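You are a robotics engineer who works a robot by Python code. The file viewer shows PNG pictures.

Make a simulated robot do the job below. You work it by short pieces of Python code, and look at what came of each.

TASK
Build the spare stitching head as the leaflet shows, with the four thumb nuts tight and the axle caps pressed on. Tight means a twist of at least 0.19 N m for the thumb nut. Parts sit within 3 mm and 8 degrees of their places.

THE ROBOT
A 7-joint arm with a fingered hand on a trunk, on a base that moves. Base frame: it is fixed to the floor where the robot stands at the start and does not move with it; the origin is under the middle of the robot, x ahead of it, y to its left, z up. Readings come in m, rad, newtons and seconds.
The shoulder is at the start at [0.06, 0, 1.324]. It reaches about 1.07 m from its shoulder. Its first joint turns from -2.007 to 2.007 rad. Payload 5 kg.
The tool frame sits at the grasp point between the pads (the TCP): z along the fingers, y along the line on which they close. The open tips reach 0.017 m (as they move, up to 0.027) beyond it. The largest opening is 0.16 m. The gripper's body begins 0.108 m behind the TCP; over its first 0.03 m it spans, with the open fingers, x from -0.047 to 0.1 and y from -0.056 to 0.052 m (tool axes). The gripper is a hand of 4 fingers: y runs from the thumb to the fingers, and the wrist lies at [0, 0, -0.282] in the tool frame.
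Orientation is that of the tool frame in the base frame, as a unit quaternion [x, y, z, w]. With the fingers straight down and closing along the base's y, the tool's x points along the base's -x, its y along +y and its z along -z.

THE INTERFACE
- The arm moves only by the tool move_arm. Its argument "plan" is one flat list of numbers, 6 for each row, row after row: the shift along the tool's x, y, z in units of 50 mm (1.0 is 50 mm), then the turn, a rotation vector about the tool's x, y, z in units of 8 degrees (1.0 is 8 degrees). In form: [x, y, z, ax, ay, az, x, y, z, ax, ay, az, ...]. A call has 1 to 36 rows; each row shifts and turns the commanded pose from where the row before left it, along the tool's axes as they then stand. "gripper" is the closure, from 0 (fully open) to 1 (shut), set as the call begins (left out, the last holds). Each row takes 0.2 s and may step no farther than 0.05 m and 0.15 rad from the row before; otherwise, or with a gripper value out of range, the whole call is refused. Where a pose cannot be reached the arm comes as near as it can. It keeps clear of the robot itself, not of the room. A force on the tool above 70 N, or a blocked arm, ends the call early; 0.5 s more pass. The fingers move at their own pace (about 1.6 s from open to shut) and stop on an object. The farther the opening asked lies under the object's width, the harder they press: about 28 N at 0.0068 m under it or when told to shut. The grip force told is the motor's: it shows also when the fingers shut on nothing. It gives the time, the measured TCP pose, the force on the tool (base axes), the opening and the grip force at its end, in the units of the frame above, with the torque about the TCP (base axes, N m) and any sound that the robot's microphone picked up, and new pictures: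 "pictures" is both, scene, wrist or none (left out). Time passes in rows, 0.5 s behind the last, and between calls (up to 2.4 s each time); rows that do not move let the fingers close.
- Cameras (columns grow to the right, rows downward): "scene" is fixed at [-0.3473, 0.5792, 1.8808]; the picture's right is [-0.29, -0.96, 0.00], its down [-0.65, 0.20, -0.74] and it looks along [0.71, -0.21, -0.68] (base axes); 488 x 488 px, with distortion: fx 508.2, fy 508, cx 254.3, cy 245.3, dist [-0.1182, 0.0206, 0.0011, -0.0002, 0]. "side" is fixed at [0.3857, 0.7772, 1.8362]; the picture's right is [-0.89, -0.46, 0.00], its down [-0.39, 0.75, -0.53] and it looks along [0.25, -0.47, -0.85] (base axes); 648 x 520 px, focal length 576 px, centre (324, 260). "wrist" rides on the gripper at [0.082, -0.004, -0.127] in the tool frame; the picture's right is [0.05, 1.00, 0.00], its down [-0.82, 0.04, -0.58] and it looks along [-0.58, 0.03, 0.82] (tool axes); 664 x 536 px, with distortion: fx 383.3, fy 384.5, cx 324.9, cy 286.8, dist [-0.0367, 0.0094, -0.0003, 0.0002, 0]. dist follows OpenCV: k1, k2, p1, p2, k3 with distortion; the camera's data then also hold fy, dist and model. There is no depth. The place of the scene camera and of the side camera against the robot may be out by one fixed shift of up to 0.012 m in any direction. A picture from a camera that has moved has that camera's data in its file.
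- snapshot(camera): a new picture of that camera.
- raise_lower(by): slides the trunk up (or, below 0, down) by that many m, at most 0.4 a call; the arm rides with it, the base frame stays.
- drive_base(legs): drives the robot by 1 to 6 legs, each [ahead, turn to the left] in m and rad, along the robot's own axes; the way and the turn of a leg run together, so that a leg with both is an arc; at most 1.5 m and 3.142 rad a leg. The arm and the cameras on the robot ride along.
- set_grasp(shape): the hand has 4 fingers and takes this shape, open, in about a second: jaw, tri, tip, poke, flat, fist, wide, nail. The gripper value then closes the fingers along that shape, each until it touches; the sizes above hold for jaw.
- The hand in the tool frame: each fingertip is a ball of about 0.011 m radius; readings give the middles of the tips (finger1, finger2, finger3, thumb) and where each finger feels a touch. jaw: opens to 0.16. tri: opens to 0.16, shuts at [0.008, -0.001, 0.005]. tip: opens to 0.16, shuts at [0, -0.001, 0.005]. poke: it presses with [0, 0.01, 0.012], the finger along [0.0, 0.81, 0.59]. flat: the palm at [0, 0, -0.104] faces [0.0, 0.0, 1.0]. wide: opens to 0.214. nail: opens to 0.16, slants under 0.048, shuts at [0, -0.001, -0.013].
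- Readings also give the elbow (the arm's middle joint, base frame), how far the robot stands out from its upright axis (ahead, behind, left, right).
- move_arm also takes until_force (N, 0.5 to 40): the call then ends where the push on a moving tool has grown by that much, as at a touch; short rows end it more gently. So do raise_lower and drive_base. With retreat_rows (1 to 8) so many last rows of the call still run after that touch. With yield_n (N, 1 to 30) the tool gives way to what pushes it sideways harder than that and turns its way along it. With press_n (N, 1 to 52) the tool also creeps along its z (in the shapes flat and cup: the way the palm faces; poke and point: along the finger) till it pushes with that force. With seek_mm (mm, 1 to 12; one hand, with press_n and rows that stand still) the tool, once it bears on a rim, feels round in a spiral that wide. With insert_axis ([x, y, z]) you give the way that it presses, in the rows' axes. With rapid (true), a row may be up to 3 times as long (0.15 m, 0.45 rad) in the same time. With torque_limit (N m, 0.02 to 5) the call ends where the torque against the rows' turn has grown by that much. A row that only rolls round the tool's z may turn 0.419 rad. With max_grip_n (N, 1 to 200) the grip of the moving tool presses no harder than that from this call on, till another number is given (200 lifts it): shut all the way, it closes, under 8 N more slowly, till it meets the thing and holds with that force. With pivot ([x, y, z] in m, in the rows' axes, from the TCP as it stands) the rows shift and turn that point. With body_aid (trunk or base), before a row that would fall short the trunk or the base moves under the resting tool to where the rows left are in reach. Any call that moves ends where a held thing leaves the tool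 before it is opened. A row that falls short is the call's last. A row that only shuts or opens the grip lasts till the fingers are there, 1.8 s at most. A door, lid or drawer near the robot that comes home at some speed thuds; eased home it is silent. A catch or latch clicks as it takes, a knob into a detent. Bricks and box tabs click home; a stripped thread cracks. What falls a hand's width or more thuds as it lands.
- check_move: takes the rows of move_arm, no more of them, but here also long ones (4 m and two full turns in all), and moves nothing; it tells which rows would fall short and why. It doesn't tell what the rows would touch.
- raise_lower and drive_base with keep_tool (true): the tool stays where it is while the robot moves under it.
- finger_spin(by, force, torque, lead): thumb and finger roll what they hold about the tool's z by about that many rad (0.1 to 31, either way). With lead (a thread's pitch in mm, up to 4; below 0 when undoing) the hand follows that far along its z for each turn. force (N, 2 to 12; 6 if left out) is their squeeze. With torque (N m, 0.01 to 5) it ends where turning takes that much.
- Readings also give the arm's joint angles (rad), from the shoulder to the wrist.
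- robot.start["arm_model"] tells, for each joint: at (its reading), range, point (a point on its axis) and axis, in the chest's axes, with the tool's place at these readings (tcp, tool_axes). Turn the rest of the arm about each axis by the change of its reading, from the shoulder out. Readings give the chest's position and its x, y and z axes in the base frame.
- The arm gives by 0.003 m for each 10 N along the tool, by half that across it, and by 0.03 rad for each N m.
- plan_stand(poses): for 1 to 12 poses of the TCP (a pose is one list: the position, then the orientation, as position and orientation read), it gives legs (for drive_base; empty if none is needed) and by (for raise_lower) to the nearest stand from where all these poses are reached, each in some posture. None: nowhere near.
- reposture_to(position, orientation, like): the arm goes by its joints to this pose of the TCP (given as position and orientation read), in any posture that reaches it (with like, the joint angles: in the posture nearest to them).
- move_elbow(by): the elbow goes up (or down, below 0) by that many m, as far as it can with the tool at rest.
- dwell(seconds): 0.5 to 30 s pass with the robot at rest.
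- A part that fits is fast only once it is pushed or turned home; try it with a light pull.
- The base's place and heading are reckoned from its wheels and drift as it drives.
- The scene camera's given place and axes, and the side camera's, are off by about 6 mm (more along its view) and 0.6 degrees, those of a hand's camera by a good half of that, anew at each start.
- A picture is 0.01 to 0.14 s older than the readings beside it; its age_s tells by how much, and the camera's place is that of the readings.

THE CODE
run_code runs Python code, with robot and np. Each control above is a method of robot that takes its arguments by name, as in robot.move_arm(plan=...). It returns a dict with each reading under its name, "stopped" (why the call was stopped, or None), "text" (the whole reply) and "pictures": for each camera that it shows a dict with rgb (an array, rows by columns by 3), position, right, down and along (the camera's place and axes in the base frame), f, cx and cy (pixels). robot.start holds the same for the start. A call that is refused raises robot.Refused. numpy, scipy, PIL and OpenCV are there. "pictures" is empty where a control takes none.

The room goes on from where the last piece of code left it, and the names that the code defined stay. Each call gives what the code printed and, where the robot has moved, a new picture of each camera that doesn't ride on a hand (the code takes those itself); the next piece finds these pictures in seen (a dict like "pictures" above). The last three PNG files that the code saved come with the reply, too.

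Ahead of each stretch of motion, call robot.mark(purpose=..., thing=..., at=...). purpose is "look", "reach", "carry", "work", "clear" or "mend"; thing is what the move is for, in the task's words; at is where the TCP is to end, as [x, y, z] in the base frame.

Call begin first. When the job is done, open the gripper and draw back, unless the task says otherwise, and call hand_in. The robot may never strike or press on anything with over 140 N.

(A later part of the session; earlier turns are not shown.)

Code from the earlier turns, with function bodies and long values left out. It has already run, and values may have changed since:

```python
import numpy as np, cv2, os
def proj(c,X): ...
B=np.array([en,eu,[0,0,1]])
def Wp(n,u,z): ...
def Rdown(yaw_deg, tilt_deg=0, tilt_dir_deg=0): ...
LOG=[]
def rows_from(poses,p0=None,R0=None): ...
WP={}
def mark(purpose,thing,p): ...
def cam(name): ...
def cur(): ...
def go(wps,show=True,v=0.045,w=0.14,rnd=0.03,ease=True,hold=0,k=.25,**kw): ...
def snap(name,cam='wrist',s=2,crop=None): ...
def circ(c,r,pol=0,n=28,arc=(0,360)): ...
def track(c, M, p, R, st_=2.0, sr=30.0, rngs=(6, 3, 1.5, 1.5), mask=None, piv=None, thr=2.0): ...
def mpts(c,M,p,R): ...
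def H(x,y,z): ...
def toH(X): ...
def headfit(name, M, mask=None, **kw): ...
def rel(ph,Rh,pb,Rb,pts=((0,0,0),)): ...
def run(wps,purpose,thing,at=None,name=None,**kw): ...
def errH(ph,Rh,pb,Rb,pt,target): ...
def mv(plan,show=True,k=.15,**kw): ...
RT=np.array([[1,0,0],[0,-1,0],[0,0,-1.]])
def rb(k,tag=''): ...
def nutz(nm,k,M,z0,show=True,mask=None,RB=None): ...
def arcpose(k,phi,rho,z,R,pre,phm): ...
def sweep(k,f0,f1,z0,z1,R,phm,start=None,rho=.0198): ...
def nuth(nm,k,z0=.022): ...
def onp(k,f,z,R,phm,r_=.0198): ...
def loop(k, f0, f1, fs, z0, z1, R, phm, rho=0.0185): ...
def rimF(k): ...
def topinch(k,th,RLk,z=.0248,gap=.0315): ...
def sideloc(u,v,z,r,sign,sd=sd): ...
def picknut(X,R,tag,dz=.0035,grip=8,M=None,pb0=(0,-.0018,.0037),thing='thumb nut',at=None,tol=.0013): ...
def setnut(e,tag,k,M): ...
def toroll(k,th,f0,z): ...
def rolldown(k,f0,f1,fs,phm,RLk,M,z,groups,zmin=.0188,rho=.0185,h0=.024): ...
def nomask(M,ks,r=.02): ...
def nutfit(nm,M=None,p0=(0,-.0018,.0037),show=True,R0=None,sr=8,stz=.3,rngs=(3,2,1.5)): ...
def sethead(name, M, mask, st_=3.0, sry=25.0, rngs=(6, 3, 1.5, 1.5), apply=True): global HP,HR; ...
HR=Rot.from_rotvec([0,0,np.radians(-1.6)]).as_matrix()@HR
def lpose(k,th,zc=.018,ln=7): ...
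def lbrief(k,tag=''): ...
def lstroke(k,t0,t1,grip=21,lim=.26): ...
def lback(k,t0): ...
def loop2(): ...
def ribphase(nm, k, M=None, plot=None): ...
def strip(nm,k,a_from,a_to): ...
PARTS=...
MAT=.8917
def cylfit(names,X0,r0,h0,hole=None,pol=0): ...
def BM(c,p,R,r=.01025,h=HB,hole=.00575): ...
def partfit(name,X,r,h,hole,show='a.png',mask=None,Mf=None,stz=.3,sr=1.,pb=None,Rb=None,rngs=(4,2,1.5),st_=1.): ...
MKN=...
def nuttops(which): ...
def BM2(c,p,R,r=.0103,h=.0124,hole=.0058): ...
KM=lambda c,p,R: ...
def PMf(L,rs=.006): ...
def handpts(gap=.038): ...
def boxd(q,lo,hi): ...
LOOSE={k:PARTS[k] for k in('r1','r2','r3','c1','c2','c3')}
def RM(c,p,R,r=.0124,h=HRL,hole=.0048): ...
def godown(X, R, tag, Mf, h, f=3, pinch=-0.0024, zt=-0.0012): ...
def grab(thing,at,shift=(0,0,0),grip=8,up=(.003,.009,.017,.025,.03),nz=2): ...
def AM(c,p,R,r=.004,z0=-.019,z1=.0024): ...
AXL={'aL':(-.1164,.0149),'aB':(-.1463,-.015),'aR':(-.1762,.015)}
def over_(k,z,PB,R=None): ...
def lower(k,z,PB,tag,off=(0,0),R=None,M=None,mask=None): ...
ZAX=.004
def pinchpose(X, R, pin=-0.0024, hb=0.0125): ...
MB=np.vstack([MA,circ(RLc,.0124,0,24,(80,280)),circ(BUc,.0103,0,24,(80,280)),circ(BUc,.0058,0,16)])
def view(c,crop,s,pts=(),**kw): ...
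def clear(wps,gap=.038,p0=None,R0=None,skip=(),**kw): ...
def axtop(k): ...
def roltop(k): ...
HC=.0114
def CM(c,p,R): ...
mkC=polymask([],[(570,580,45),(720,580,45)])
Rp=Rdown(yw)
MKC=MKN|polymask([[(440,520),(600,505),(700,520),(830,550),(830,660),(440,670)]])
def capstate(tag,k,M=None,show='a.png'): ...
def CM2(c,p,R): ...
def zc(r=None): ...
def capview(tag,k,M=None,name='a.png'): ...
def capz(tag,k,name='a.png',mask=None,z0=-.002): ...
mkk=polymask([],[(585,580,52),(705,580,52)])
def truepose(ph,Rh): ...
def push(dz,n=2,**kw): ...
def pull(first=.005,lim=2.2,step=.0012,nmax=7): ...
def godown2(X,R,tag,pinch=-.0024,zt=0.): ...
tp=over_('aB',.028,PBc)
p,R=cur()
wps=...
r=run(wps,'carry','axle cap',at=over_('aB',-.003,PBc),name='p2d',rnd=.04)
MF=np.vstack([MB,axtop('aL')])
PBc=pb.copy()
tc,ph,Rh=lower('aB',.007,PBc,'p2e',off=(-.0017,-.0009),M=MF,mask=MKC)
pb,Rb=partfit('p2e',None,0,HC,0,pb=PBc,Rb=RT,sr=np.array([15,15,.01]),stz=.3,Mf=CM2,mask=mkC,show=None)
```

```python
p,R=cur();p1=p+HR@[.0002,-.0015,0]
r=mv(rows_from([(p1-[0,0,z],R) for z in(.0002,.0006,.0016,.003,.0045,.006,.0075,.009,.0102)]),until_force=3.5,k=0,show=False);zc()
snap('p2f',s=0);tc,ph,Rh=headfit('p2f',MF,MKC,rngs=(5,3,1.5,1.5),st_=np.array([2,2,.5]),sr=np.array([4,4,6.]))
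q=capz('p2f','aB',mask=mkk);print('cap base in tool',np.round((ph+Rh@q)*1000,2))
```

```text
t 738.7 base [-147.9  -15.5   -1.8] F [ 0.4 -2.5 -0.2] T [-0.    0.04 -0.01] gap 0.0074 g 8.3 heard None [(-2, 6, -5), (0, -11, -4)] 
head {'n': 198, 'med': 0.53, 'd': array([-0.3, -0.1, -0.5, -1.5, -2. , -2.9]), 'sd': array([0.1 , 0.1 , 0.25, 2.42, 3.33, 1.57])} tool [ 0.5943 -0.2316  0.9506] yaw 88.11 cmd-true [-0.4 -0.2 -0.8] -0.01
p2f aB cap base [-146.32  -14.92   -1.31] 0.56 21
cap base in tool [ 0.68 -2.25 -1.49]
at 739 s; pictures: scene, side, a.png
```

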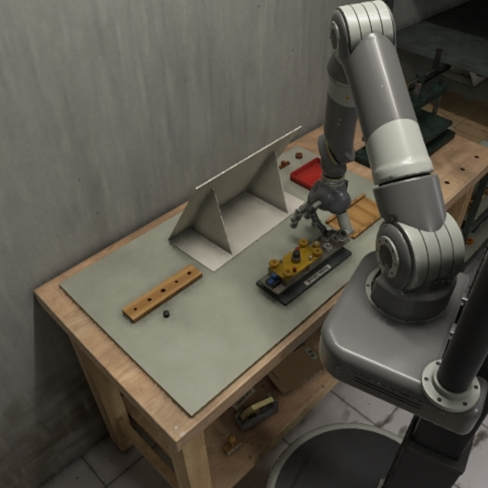

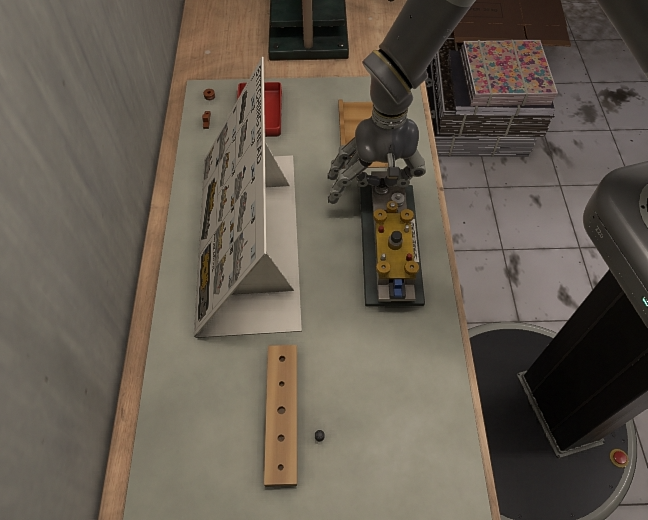

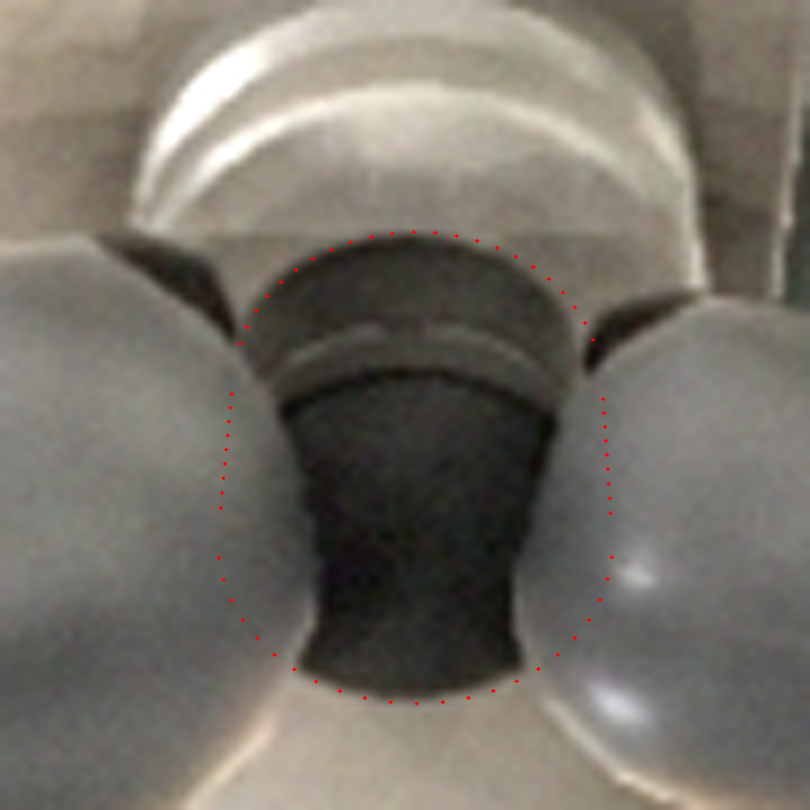

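```python
p,R=cur();mark('work','axle cap',p)
r=mv([0]*6,gripper=1-.022/.16,k=0,show=False)
r=mv(rows_from([(p+HR@[.0002,0,z],R) for z in(.0018,.003)]),k=0,show=False);zc()
snap('p2g',s=0);tc,ph,Rh=headfit('p2g',MF,MKC,rngs=(5,3,1.5,1.5),st_=np.array([2,2,.5]),sr=np.array([4,4,6.]))
q=capz('p2g','aB');print('cap base in tool',np.round((ph+Rh@q)*1000,2))
```

```text
t 741.0 base [-146.2  -13.7    0.1] F [-0.3 -0.7  0. ] T [-0.    0.01 -0.04] gap 0.0222 g 0.1 heard None [] 
head {'n': 192, 'med': 0.5, 'd': array([-0.3, -0.6, -0.1, -1.6, -1.1, -1.4]), 'sd': array([0.09, 0.1 , 0.23, 2.64, 3.25, 1.64])} tool [ 0.5936 -0.2311  0.9533] yaw 88.19 cmd-true [ 0.3 -0.5 -0.5] -0.08
p2g aB cap base [-146.36  -14.73   -2.07] 0.34 63
cap base in tool [ 0.12 -1.76  2.  ]
at 741 s; pictures: scene, side, a.png
```

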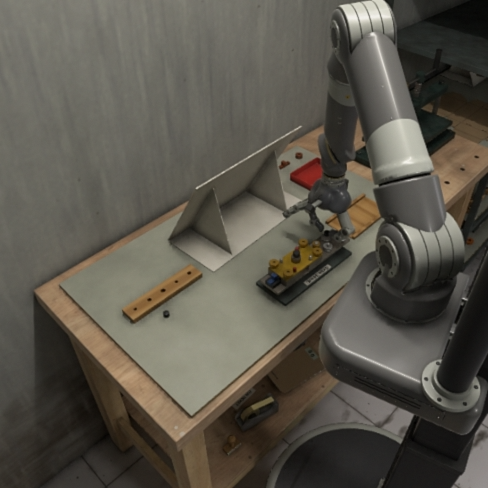

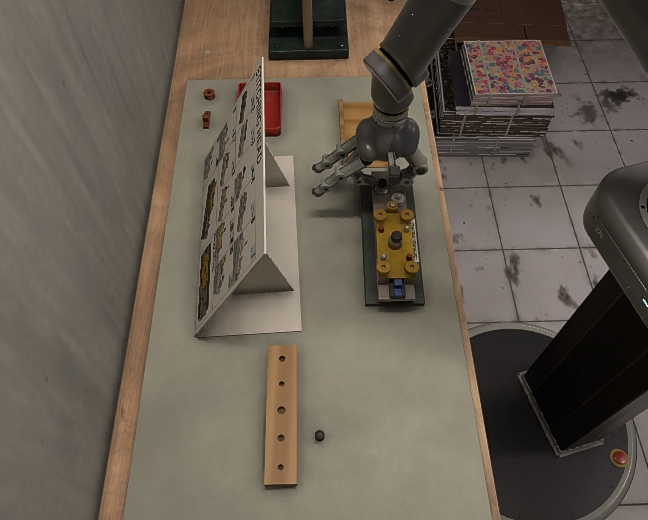

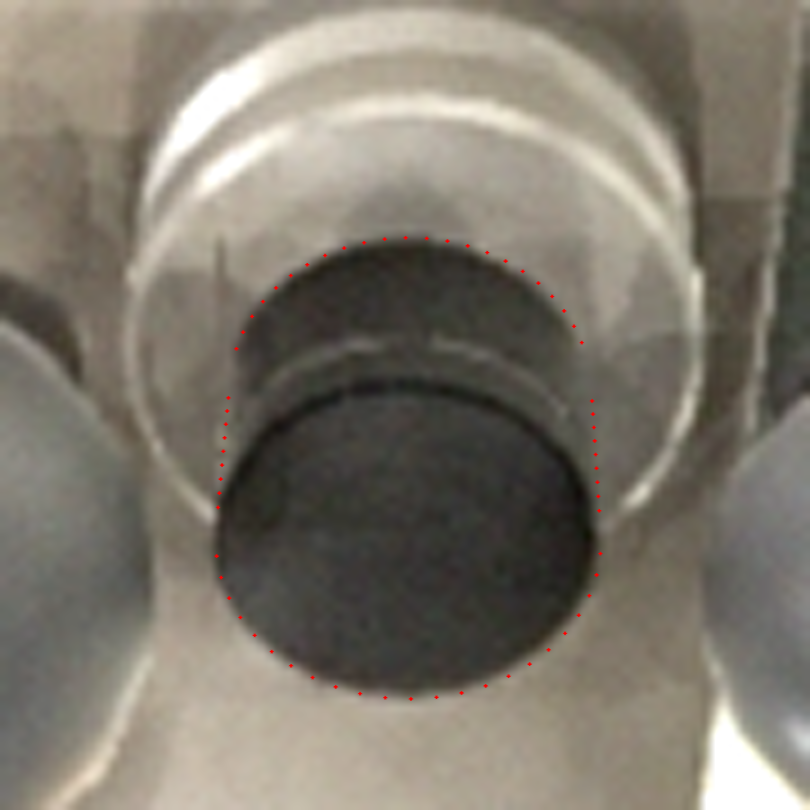

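```python
PBc=np.array([0,-.0024,.002]);p,R=cur()
r=mv([0]*12,gripper=1,max_grip_n=12,k=0,show=False);zc()
r=push(.0088,n=6)
snap('p2h',s=0);tc,ph,Rh=headfit('p2h',MF,MKC,rngs=(5,3,1.5,1.5),st_=np.array([2,2,.5]),sr=np.array([4,4,6.]))
q=capz('p2h','aB',mask=mkk,z0=-.003);print('cap base in tool',np.round((ph+Rh@q)*1000,2))
```

```text
t 742.3 base [-146.2  -12.9   -1.8] F [-0.1 -0.   0.6] T [-0.02  0.02  0.  ] gap 0.0108 g 5.0 heard None [(0, 5, -9), (0, -10, -8)] 
t 743.7 base [-147.6  -14.    -4.1] F [-2.2 -0.4 17. ] T [-0.01  0.05  0.  ] gap 0.0132 g 4.8 heard None [(0, 7, -8), (0, -9, -8)] 
head {'n': 204, 'med': 0.35, 'd': array([-0.4,  0.3, -0.4, -1.9, -3.5, -1.5]), 'sd': array([0.07, 0.09, 0.17, 2.44, 2.17, 1.62])} tool [ 0.5929 -0.2309  0.9504] yaw 88.19 cmd-true [ 0.9 -0.7 -6.5] -0.09
p2h aB cap base [-146.31  -14.93   -3.51] 0.19 22
cap base in tool [ 0.02 -0.88  0.56]
at 744 s; pictures: scene, side, a.png
```

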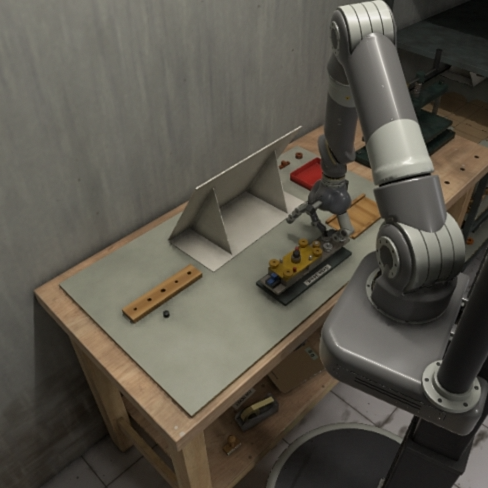

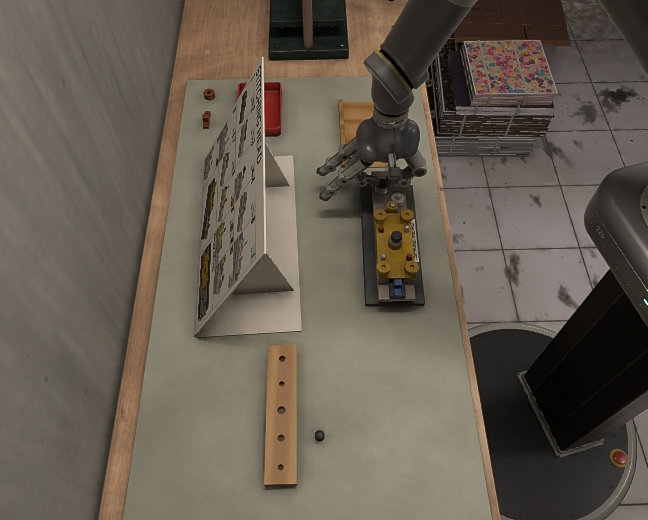

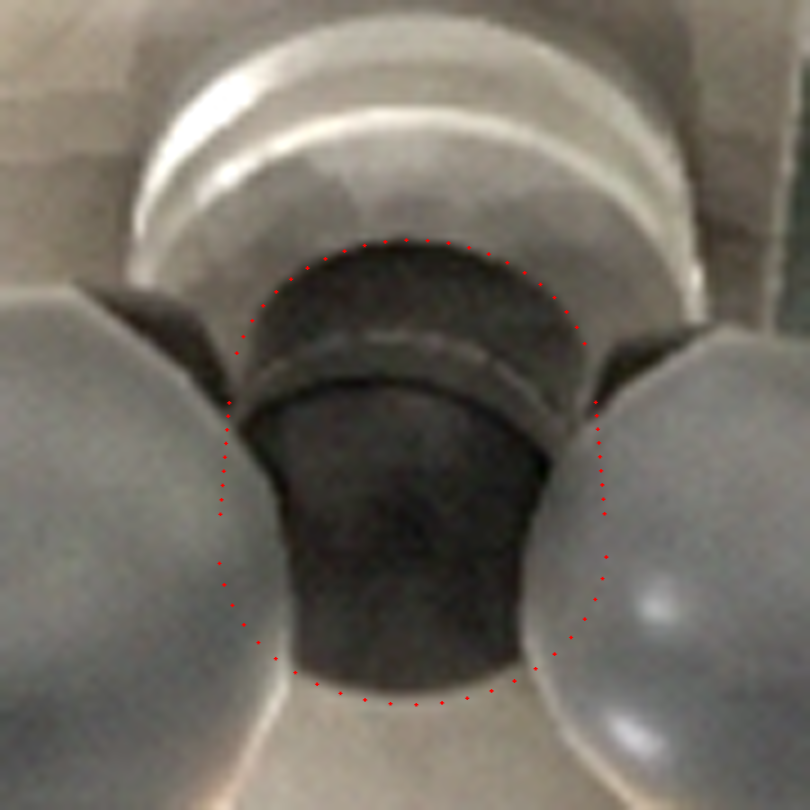

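```python
print(LOG[-2][-300:]);print(LOG[-1][-400:])
s_=robot.snapshot(camera='wrist');print({k:v for k,v in s_.items() if k!='pictures'})
def captilt(tag,k,mask=mkk,name='a.png'):
    c=cam(tag);p0=H(*AXL[k],-.003);R_=HR
    for it in range(2):
        o=R_.T@(np.array(c['position'])-p0);a=np.degrees(np.arctan2(o[1],o[0]))
        M=np.vstack([circ((0,0,0),.0077,1,16,(a-55,a+55)),circ((0,0,HC),.0077,0,16,(a-45,a+45)),circ((0,0,HC),.0077,1,16,(a+180-35,a+180+35))])
        p0,R_,i=track(c,M,p0,R_,st_=np.array([.5,.5,2]),sr=np.array([100,100,.01]),rngs=(3,2,1.5),mask=mask)
    print(tag,'base',np.round(toH(p0)*1000,2),'lean x,y',np.round(np.degrees((HR.T@R_)[:2,2]),1),i['med'],i['n'])
    if name: m=proj(c,p0+[0,0,.005]);view(WP[tag],(m[0]-45,m[1]-50,m[0]+45,m[1]+40),9,[(mpts(c,M,p0,R_),(255,0,0))],gain=3,gamma=.8,name=name)
captilt('p2h','aB');captilt('p2g','aB',name=None);captilt('p1q','aR',name=None);captilt('p1r','aR',name=None)
```

```text
a turn about the tool's z of: [5.061, -2.967]
trunk travel left (down, up): [-0.933, 0.057]
robot x, y, heading: [0.1211, 0.1146, 0.758]
stands out: [0.489, 0.302, 0.345, 0.444]
chest position: [0.1217, 0.1157, 1.3238]
chest axes: [[0.7257, 0.688, 0.0001], [-0.688, 0.7257, 0.0], [-0.0001, 0.0, 1.0]]
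, 0.752, -0.192, 2.023, 0.227, 0.463, -1.033]
elbow: [0.4579, 0.1532, 1.5811]
joints allow a turn about the tool's z of: [5.061, -2.967]
trunk travel left (down, up): [-0.933, 0.057]
robot x, y, heading: [0.1211, 0.1146, 0.758]
stands out: [0.484, 0.302, 0.345, 0.444]
chest position: [0.1216, 0.1156, 1.324]
chest axes: [[0.7258, 0.6879, 0.0008], [-0.6879, 0.7258, -0.0007], [-0.0011, -0.0001, 1.0]]
{'stopped': None, 'text': 'taken', 'taken': ''}
p2h base [-146.2   -14.91   -3.75] lean x,y [-0.8  2.1] 0.04 27
p2g base [-146.28  -14.66   -1.92] lean x,y [1.4 1. ] 0.07 28
p1q base [-175.99   14.96   -2.66] lean x,y [ 1.  -0.5] 0.11 26
p1r base [-176.07   14.89   -3.04] lean x,y [ 1.2 -0.7] 0.12 28
at 744 s; pictures: a.png
```

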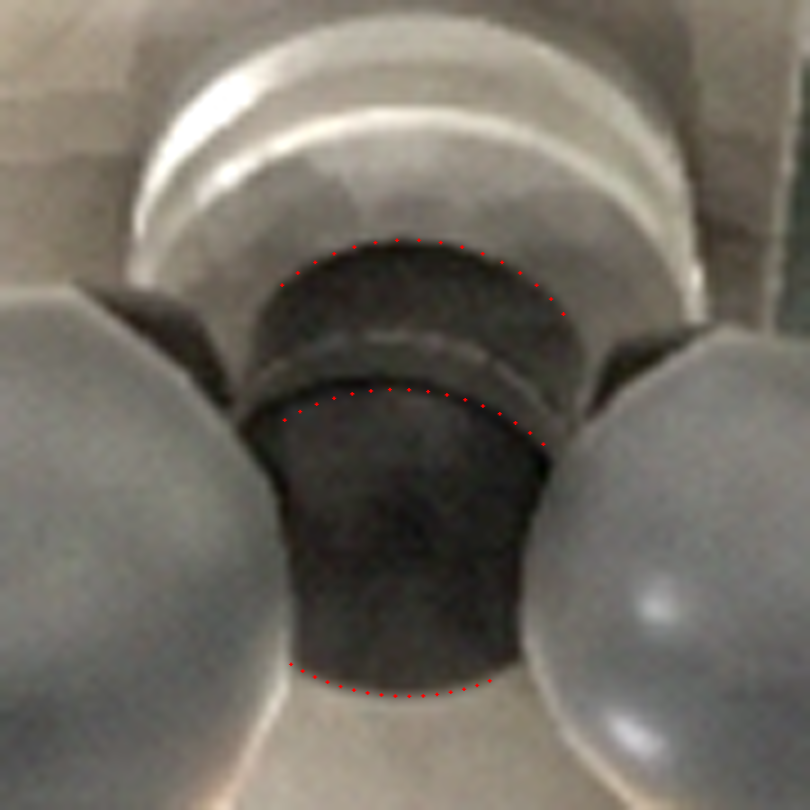

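```python
r=pull(first=.009,lim=2.0,step=.001,nmax=5)
snap('p2i',s=0);tc,ph,Rh=headfit('p2i',MF,MKC,rngs=(5,3,1.5,1.5),st_=np.array([2,2,.5]),sr=np.array([4,4,6.]))
q=capz('p2i','aB',mask=mkk,z0=-.002);print('cap base in tool',np.round((ph+Rh@q)*1000,2));captilt('p2i','aB',name=None)
```

```text
t 744.7 base [-147.4  -16.4   -1.7] F [-0.6 -0.3  0.8] T [ 0.01 -0.    0.01] gap 0.01 g 4.6 heard None [(-1, 6, -6), (-1, -10, -5)] 
t 745.4 base [-147.2  -16.5   -1.4] F [-1.6 -0.3  0.8] T [-0.03  0.01  0.  ] gap 0.01 g 5.6 heard None [(2, 6, -6), (-2, -10, -4)] 
t 746.1 base [-147.3  -16.4   -1.4] F [-1.   0.2  0.3] T [-0.02  0.    0.02] gap 0.01 g 4.9 heard None [(2, 6, -5), (-2, -10, -4)] 
t 746.8 base [-147.   -14.4    0.3] F [-0.6 -0.1  1. ] T [ 0.02  0.02 -0.06] gap 0.01 g 4.4 heard None [(1, 6, -4), (-1, -10, -5)] 
t 747.5 base [-147.1  -15.6    1.4] F [ 0.  -0.4 -0.2] T [0.   0.   0.02] gap 0.0099 g 5.0 heard None [(2, 6, -5), (-1, -10, -5)] 
t 748.2 base [-146.8  -13.6    2.5] F [-0.1  0.3  0.2] T [ 0.01 -0.   -0.01] gap 0.0099 g 4.7 heard None [(1, 6, -4), (0, -11, -4)] 
head {'n': 196, 'med': 0.4, 'd': array([-0. , -1.3, -0.3, -1.7, -0.8,  0.1]), 'sd': array([0.08, 0.1 , 0.21, 2.67, 3.09, 1.67])} tool [ 0.5942 -0.231   0.9574] yaw 88.20 cmd-true [-0.3 -0.6  0.6] -0.10
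p2i aB cap base [-146.31  -15.01    0.15] 0.04 23
cap base in tool [ 0.03 -2.08  3.88]
p2i base [-146.63  -15.12    0.25] lean x,y [11.1  2.5] 0.17 33
at 748 s; pictures: scene, side, a.png
```

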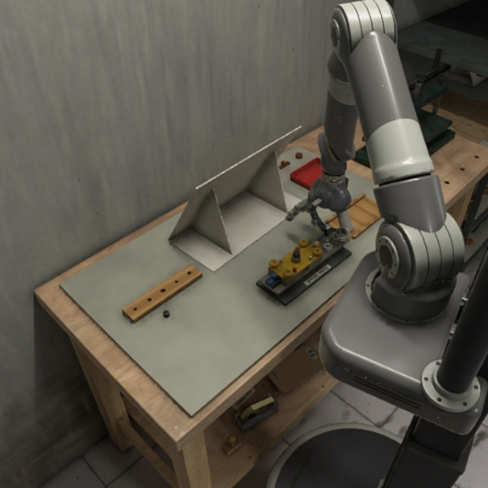

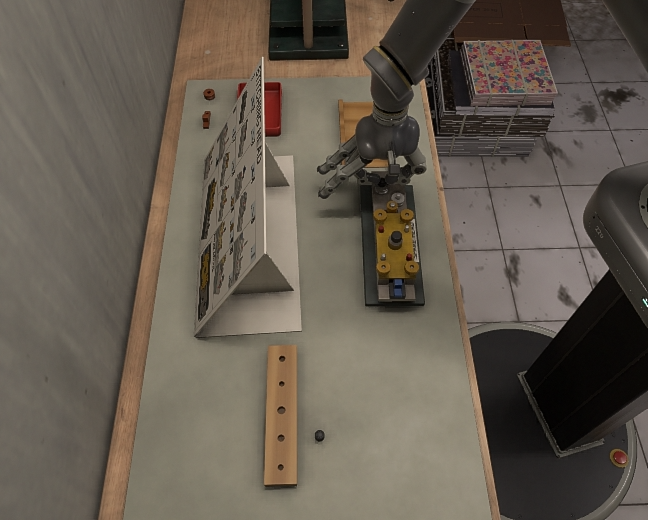

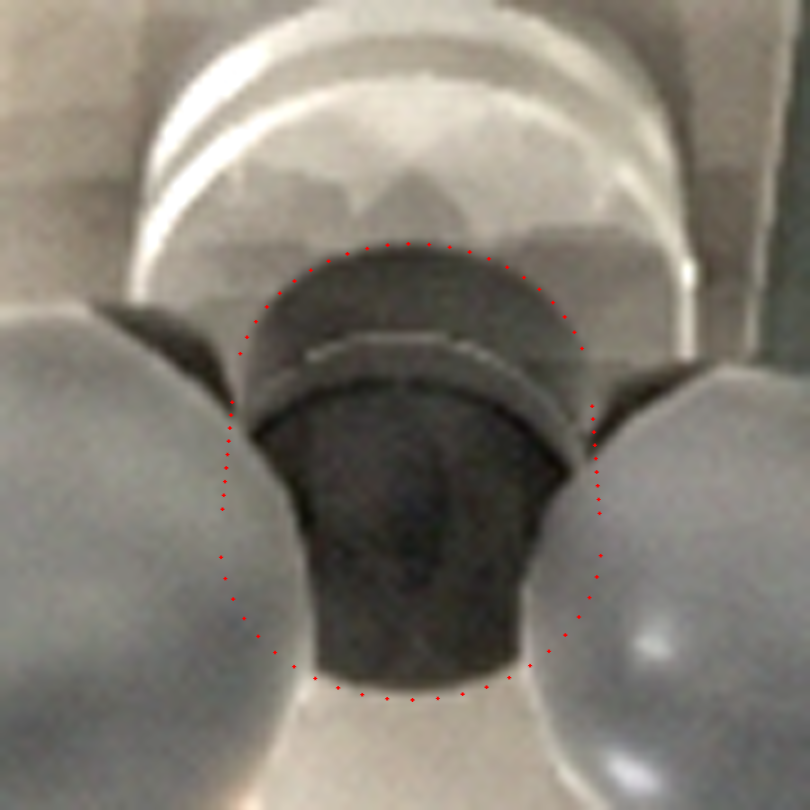

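```python
p,R=cur();pt,Rt=truepose(ph,Rh)
des=H(*AXL['aB'],-.0013)-Rp@[0,-.0023,0];d=des-pt;print('delta',B@d*1000)
mark('mend','axle cap',des)
r=mv(rows_from([(p+[0,0,-.0012],R),(p+[0,0,-.002],R)]),k=0,show=False)
r=mv([0]*6+rows_from([(p+d*[1,1,0]+[0,0,d[2]*.75],R),(p+d,R)]),gripper=1-.022/.16,k=0,show=False);zc()
snap('p2j',s=0);tc,ph,Rh=headfit('p2j',MF,MKC,rngs=(5,3,1.5,1.5),st_=np.array([2,2,.5]),sr=np.array([4,4,6.]))
q=capz('p2j','aB');print('cap base in tool',np.round((ph+Rh@q)*1000,2))
```

```text
delta [ 0.2041  0.0579 -5.324 ]
t 750.8 base [-146.6  -15.2   -3.7] F [1.1 0.4 0.9] T [-0.02  0.02  0.01] gap 0.022 g 0.1 heard None [] 
head {'n': 208, 'med': 0.37, 'd': array([-0.5, -0.2, -0.6, -2.7, -3.8, -0.9]), 'sd': array([0.08, 0.09, 0.17, 2.53, 2.13, 1.61])} tool [ 0.5946 -0.2299  0.9515] yaw 88.20 cmd-true [-0.5 -1.6  1.2] -0.10
p2j aB cap base [-146.38  -15.09   -2.55] 0.3 64
cap base in tool [-1.09 -2.37  0.63]
at 751 s; pictures: scene, side, a.png
```

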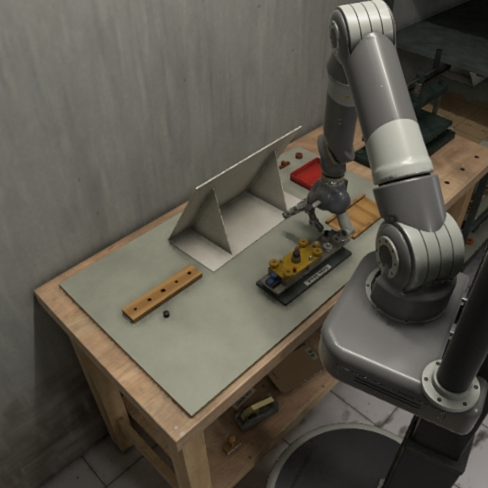

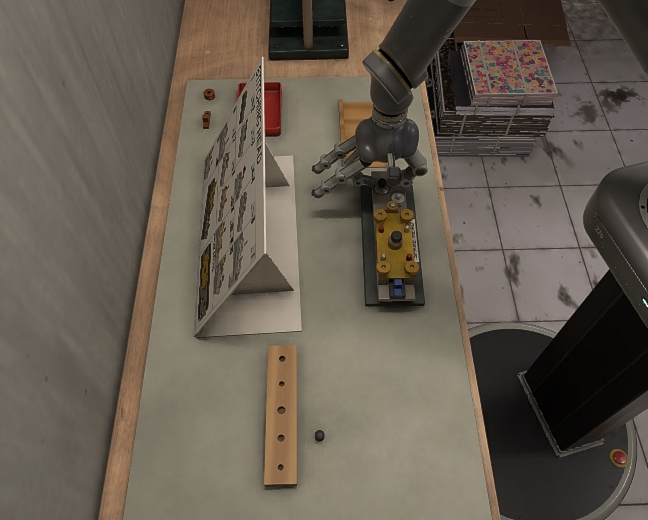

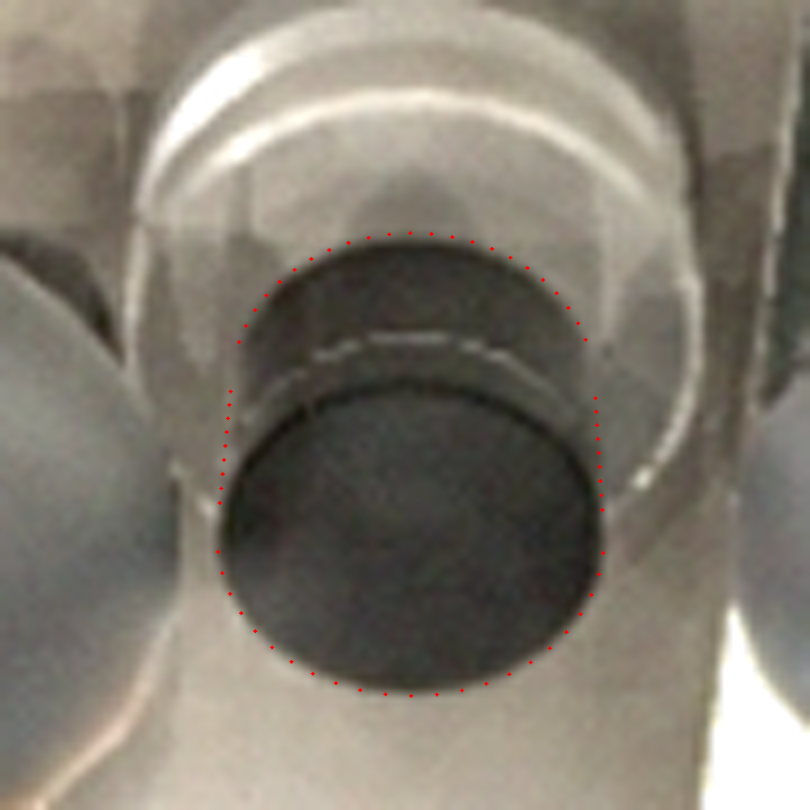

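```python
p,R=cur()
r=mv(rows_from([(p+R@[-.0007,0,0],R)]),k=0,show=False)
PBc=np.array([0,-.0024,.0006])
r=mv([0]*18,gripper=1,max_grip_n=12,k=0,show=False);zc()
snap('p2k',s=0);tc,ph,Rh=headfit('p2k',MF,MKC,rngs=(5,3,1.5,1.5),st_=np.array([2,2,.5]),sr=np.array([4,4,6.]))
q=capz('p2k','aB',mask=mkk,name=None);print('cap base in tool',np.round((ph+Rh@q)*1000,2));captilt('p2k','aB')
```

```text
t 753.0 base [-148.4  -14.7   -2. ] F [-0.2 -0.1  0.5] T [ 0.01 -0.   -0.01] gap 0.0096 g 12.0 heard None [(0, 6, -10), (1, -10, -9)] 
head {'n': 191, 'med': 0.42, 'd': array([-1.1,  0.5,  0.2, -2. , -1.6, -1. ]), 'sd': array([0.09, 0.1 , 0.2 , 2.65, 3.07, 1.75])} tool [ 0.5936 -0.2316  0.9522] yaw 88.17 cmd-true [ 0.5 -0.6  0.4] -0.07
p2k aB cap base [-146.31  -14.95   -1.71] 0.11 22
cap base in tool [ 0.69 -1.53  0.53]
p2k base [-146.24  -15.08   -1.83] lean x,y [0.7 3.7] 0.1 28
at 753 s; pictures: scene, side, a.png
```

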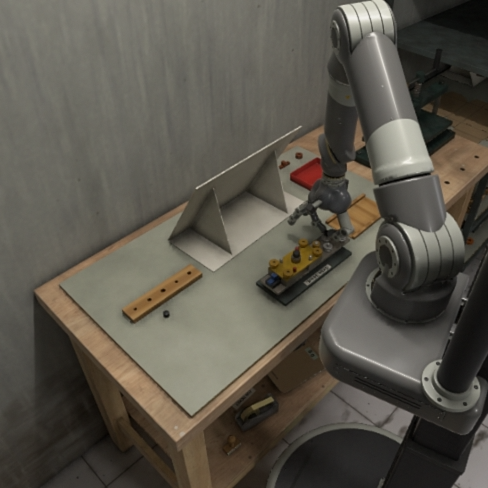

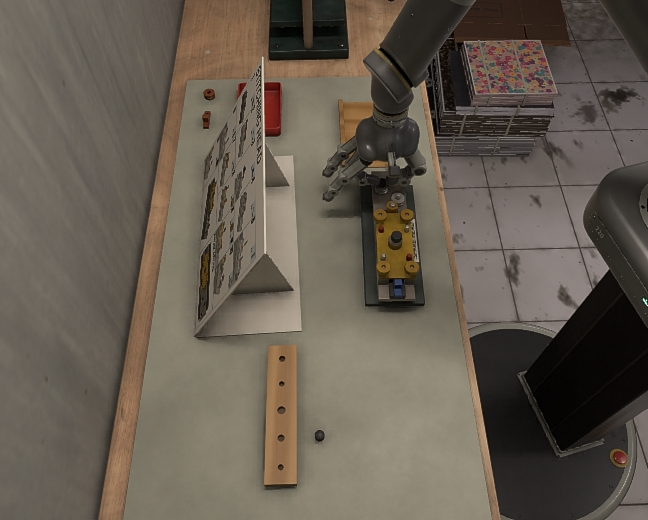

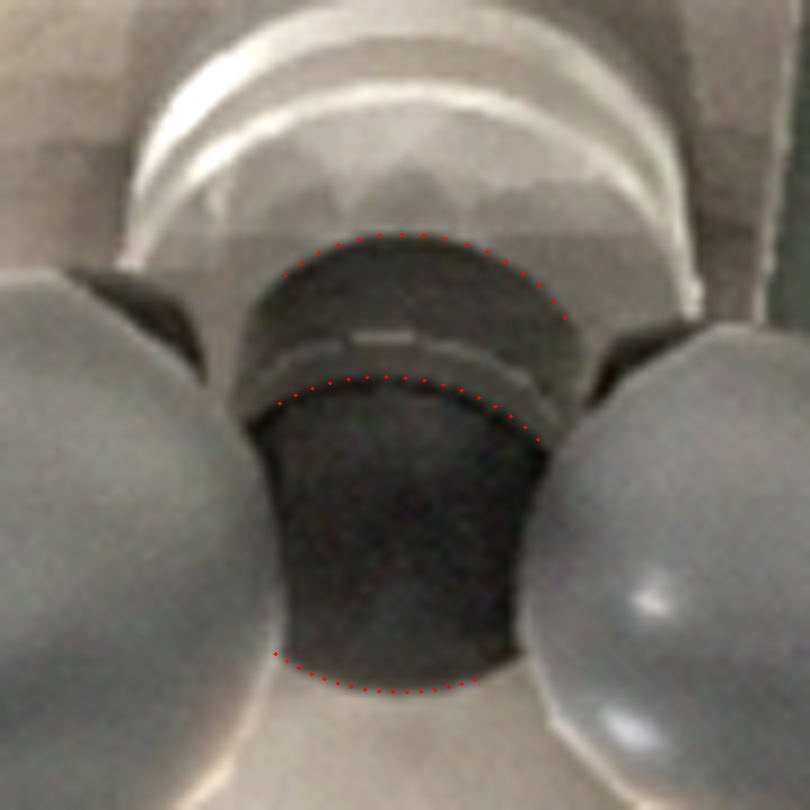

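```python
p,R=cur()
r=mv(rows_from([(p+R@[.0002,.001,.0002],R)])+[0]*6,k=0,show=False);zc()
snap('p2l',s=0);tc,ph,Rh=headfit('p2l',MF,MKC,rngs=(5,3,1.5,1.5),st_=np.array([2,2,.5]),sr=np.array([4,4,6.]))
q=capz('p2l','aB',mask=mkk,name=None);print('cap base in tool',np.round((ph+Rh@q)*1000,2));captilt('p2l','aB')
```

```text
t 753.6 base [-148.4  -15.5   -1.9] F [-2.4  0.2  0.8] T [-0.01  0.   -0.01] gap 0.0095 g 12.0 heard None [(0, 6, -11), (-1, -9, -9)] 
head {'n': 191, 'med': 0.4, 'd': array([-1. ,  0.5,  0.1, -1.9, -1.6, -0.4]), 'sd': array([0.09, 0.1 , 0.19, 2.61, 3.12, 1.67])} tool [ 0.5943 -0.2316  0.9525] yaw 88.14 cmd-true [ 0.8 -0.5 -0.1] -0.04
p2l aB cap base [-146.31  -15.07   -1.78] 0.1 22
cap base in tool [ 0.66 -2.11  0.9 ]
p2l base [-146.26  -15.17   -1.95] lean x,y [0.9 1. ] 0.07 26
at 754 s; pictures: scene, side, a.png
```

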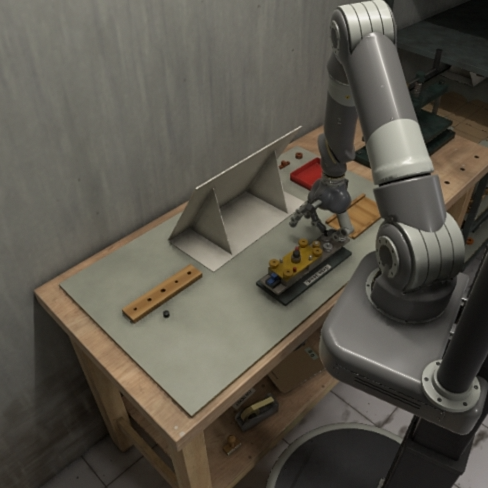

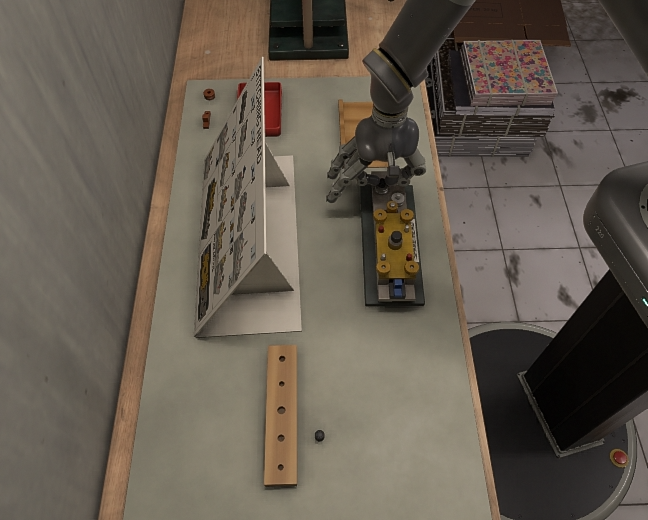

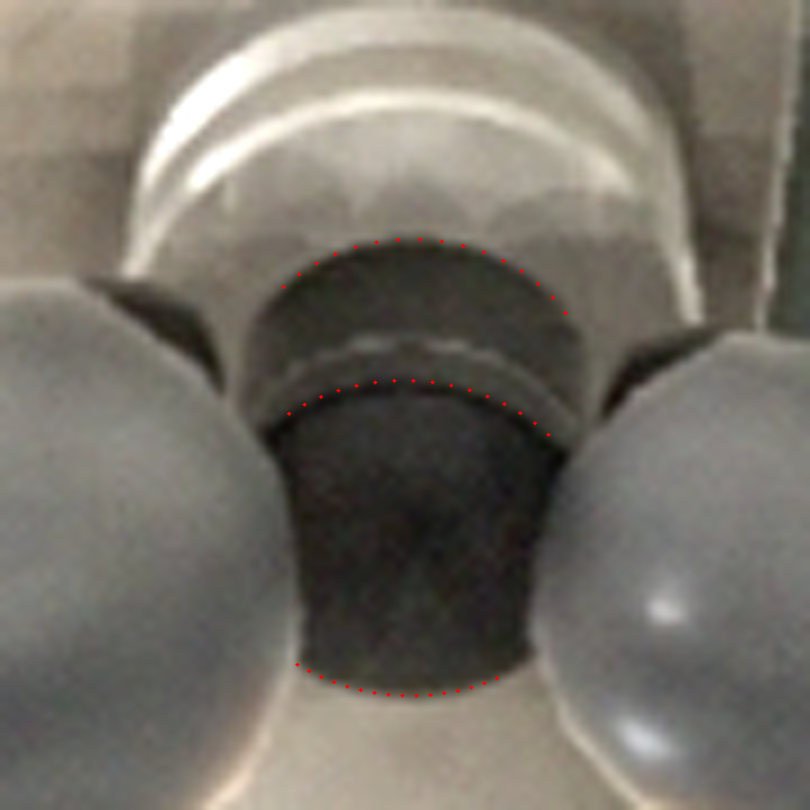

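```python
def captilt(tag,k,mask=mkk,name='a.png'):
    c=cam(tag);p0=H(*AXL[k],-.003);R_=HR
    for it in range(2):
        o=R_.T@(np.array(c['position'])-p0);a=np.degrees(np.arctan2(o[1],o[0]))
        M=np.vstack([circ((0,0,0),.0077,1,16,(a-55,a+55)),circ((0,0,HC),.0077,-1,16,(a-45,a+45)),circ((0,0,HC),.0077,1,16,(a+180-35,a+180+35))])
        M[16:32,9]=0
        p0,R_,i=track(c,M,p0,R_,st_=np.array([.5,.5,2]),sr=np.array([100,100,.01]),rngs=(3,2,1.5),mask=mask)
    ln=np.degrees((HR.T@R_)[:2,2]);print(tag,'base',np.round(toH(p0)*1000,2),'lean x,y',np.round(ln,1),i['med'],i['n'])
    if name: m=proj(c,p0+[0,0,.005]);view(WP[tag],(m[0]-45,m[1]-50,m[0]+45,m[1]+40),9,[(mpts(c,M,p0,R_),(255,0,0))],gain=3,gamma=.8,name=name)
    return ln
def presscap(k,tag,M,steps=(.0035,.002,.0018,.0018),fmax=13,ly=1.):
    p,R=cur();mark('work','axle cap',p-[0,0,.002]);snapped=False
    for j,dz in enumerate(steps):
        p,R=cur();dy=np.clip(ly,-3,3)*.00025+dz*.07
        r=mv(rows_from([(p+R@[0,dy*t,dz*t],R) for t in(.5,1)]),k=0,show=False);zc()
        snapped|='snap' in str(r.get('heard'))
        snap(tag+str(j),s=0);headfit(tag+str(j),M,MKC,rngs=(5,3,1.5,1.5),st_=np.array([2,2,.5]),sr=np.array([4,4,6.]));ly=captilt(tag+str(j),k)[1]
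        if r['ft_force'][2]>fmax or (snapped and r['ft_force'][2]>10): break
    return snapped,sum(steps[:j+1])
print(presscap('aB','p2m',MF))
```

```text
t 754.2 base [-147.7  -14.6   -2.3] F [-2.3  0.7  6.4] T [-0.01  0.05  0.01] gap 0.01 g 12.3 heard None [(0, 6, -10), (0, -9, -10)] 
head {'n': 195, 'med': 0.45, 'd': array([-0.2, -0.2, -0.5, -2.3, -1.6, -1.2]), 'sd': array([0.09, 0.1 , 0.2 , 2.65, 3.13, 1.63])} tool [ 0.5942 -0.2316  0.9514] yaw 88.11 cmd-true [ 1.4 -0.5 -2.5] -0.01
p2m0 base [-146.22  -15.17   -1.99] lean x,y [1.1 0.6] 0.08 27
t 754.8 base [-147.4  -15.8   -2.4] F [-3.9 -0.1  9.1] T [-0.01  0.    0.01] gap 0.0109 g 12.4 heard None [(0, 6, -11), (0, -10, -11)] 
head {'n': 198, 'med': 0.52, 'd': array([ 0.2,  0.4, -0.6, -1.1, -2.8, -1.5]), 'sd': array([0.09, 0.1 , 0.22, 2.52, 3.17, 1.59])} tool [ 0.5944 -0.2315  0.9509] yaw 88.14 cmd-true [ 1.4 -0.6 -4. ] -0.04
p2m1 base [-146.24  -15.1    -1.94] lean x,y [ 1.  -0.3] 0.08 26
t 755.4 base [-148.3  -15.    -4.1] F [-4.5  0.6 11.6] T [ 0.04  0.03 -0.02] gap 0.0115 g 11.5 heard snap [(0, 6, -12), (0, -11, -10)] 
head {'n': 207, 'med': 0.39, 'd': array([-0.6, -0.2, -0.6, -1.6, -3.9, -0.6]), 'sd': array([0.07, 0.09, 0.16, 2.51, 1.99, 1.56])} tool [ 0.5943 -0.2315  0.949 ] yaw 88.14 cmd-true [ 1.6 -0.6 -3.9] -0.04
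p2m2 base [-146.24  -14.87   -3.24] lean x,y [1.  0.1] 0.08 28
(True, 0.0073)
at 755 s; pictures: scene, side, a.png
```

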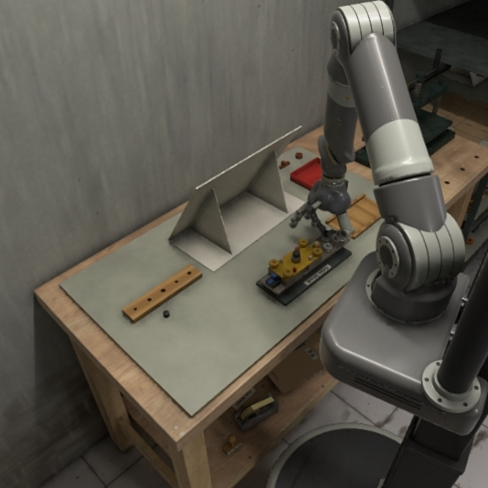

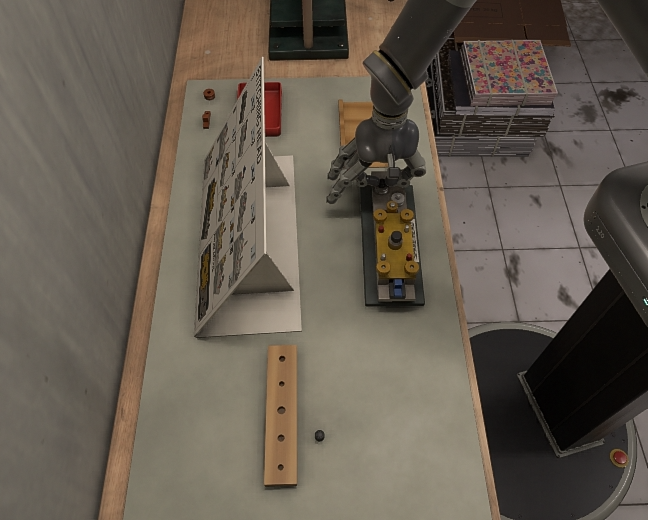

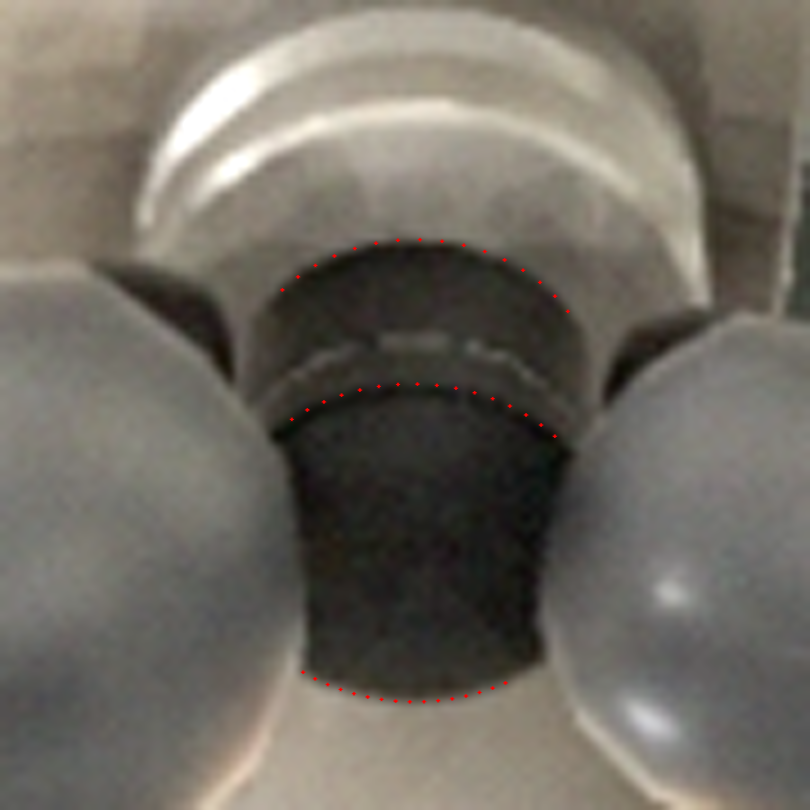

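```python
def pull2(first,dy=0,lim=1.8,step=.001,nmax=7):
    p,R=cur();r=mv(rows_from([(p+R@[0,dy*t,-first*t],R) for t in(.35,.7,1)]),k=0,show=False);zc()
    for i in range(nmax):
        if r.get('heard'): break
        p,R=cur();r=mv(rows_from([(p+[0,0,step],R)])+[0]*12,k=0,show=False);zc()
        if r['mean force'][2]<-lim: break
    return r
r=pull2(.007,dy=-.001)
snap('p2n',s=0);tc,ph,Rh=headfit('p2n',MF,MKC,rngs=(5,3,1.5,1.5),st_=np.array([2,2,.5]),sr=np.array([4,4,6.]))
q=capz('p2n','aB',mask=mkk,z0=-.003);print('cap base in tool',np.round((ph+Rh@q)*1000,2))
```

```text
t 756.3 base [-147.   -15.2   -1.9] F [-1.4 -0.2 -0.5] T [ 0.03  0.03 -0.01] gap 0.0096 g 9.0 heard None [(0, 6, -9), (0, -10, -9)] 
t 757.3 base [-146.8  -14.3    0.6] F [-1.3 -0.6  0.2] T [-0.01  0.03  0.02] gap 0.0083 g 5.1 heard None [(-1, 6, -6), (0, -9, -8)] 
t 758.0 base [-146.7  -14.2    0.7] F [-0.7 -0.7  0.2] T [-0.02  0.03 -0.03] gap 0.0083 g 5.0 heard None [(0, 6, -7), (0, -10, -7)] 
t 759.1 base [-147.7  -13.6    1.1] F [-0.7  0.2  0. ] T [-0.   -0.01 -0.04] gap 0.0075 g 9.1 heard None [(0, 7, -4), (-3, -9, -3)] 
t 759.8 base [-148.   -16.     0.5] F [-1.5 -0.8 -1.3] T [0.   0.02 0.01] gap 0.0057 g 11.9 heard None [(0, 7, -3), (-3, -10, -3)] 
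t 760.5 base [-148.1  -15.9    0.5] F [-1.2 -0.4 -2.9] T [-0.02  0.01 -0.06] gap 0.0057 g 12.2 heard None [(0, 5, -3), (-3, -10, -2)] 
head {'n': 194, 'med': 0.41, 'd': array([-0.4,  0.1,  0.4, -2.4, -1.4, -0.3]), 'sd': array([0.09, 0.1 , 0.2 , 2.73, 3.15, 1.75])} tool [ 0.5944 -0.231   0.9556] yaw 88.14 cmd-true [ 0.5 -1.1  1.5] -0.04
p2n aB cap base [-146.31  -14.88   -2.89] 0.18 24
cap base in tool [ 0.01 -2.36  5.11]
at 761 s; pictures: scene, side, a.png
```

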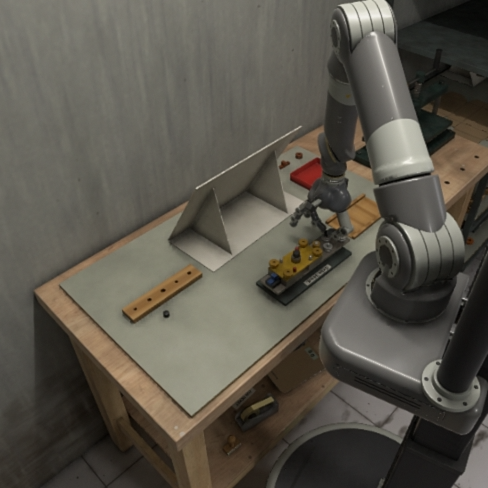

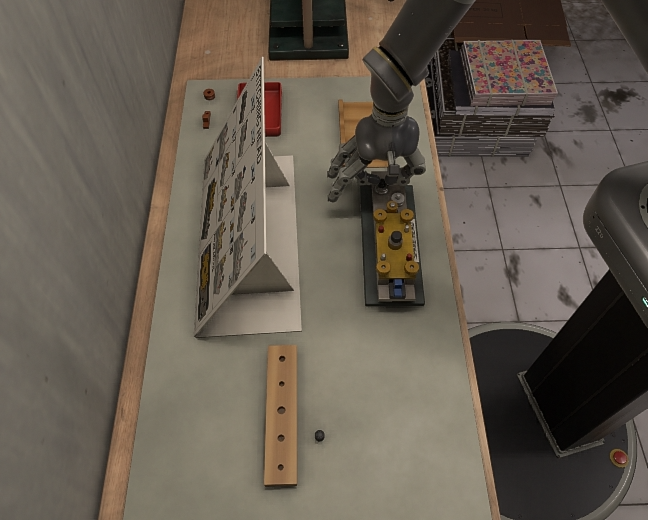

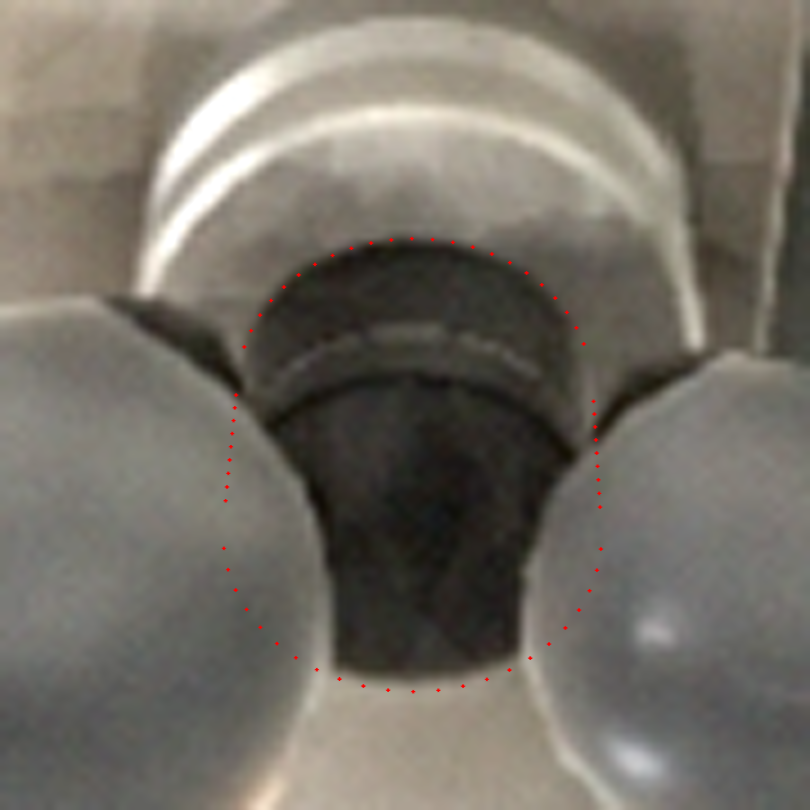

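```python
p,R=cur();mark('clear','axle cap',p+[0,0,.03])
r=mv(rows_from([(p-[0,0,.0015],R)])+[0]*6,gripper=1-.028/.16,max_grip_n=8,k=0,show=False);print('heard',r.get('heard'))
p,R=cur();r=go([(p+[0,0,.028],R)],v=.02,k=.2,show=False);print('heard',r.get('heard'))
snap('p2o',s=0);tc,ph,Rh=headfit('p2o',MF,MKN,rngs=(5,3,1.5,1.5),st_=np.array([2,2,.5]),sr=np.array([4,4,6.]));capz('p2o','aB',z0=-.003,name='b.png')
RC3=Rdown(-11);XC3=np.r_[PARTS['c3'][:2],MAT];gc3=XC3-RC3@[0,-.0024,0]
wpsc=[(Wp(.592,-.205,1.03),Rp),(Wp(.585,.0,1.038),Rdown(55)),(Wp(.68,.205,1.0),Rdown(-4)),(gc3+[0,0,.05],RC3),(gc3+[0,0,.03],RC3)]
clear(wpsc+[(gc3,RC3)],gap=.028,skip=('c3',),rnd=.04)
r=run(wpsc,'reach','axle cap',at=gc3,name='p3a',rnd=.04)
c=cam('p3a');m=proj(c,PARTS['c3'])
Xk=cylfit(['p3a'],PARTS['c3'],.0078,HC,pol=1);b0=np.r_[Xk[:2],MAT]
view(WP['p3a'],(m[0]-35,m[1]-40,m[0]+35,m[1]+30),10,[(mpts(c,CM(c,b0,np.eye(3)),b0,np.eye(3)),(255,0,0))],gain=3,gamma=.8,name='a.png');
```

```text
heard None
heard None
head {'n': 213, 'med': 0.34, 'd': array([-0.5, -0.5,  0.3, -2.5, -0.7, -0.5]), 'sd': array([0.07, 0.16, 0.25, 2.98, 3.31, 1.71])} tool [ 0.5949 -0.2311  0.9829] yaw 88.14 cmd-true [-0.  -0.9  0.5] -0.06
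p2o aB cap base [-146.35  -14.77   -2.8 ] 0.31 64
{'leaflet': 38, 'leafbase': 43, 'block': 10, 'head': 29, 'plug': 44, 'bush': 45, 'axles': 29}
t 766.5 nuz [0.7268 0.2361 0.9217] yaw -10.86 cmd-meas [2.9 1.7 0. ] -0.14 zax [ 0.0005 -0.0044] F [ 0.5  0.6 -0.1] T [-0.03  0.01 -0.03] gap 0.027 grip 0.0 stopped: None
   tips [0.0003, 0.0241, -0.0106] [-0.0003, -0.0272, -0.0143] q [-0.562, 1.007, -0.586, 1.778, 0.695, 0.747, 1.253] 
[0.7296 0.2409 0.8917] d 15.88 h 11.32 hole 0.00 med 0.06
at 766 s; pictures: scene, side, b.png, p3a.png, a.png
```

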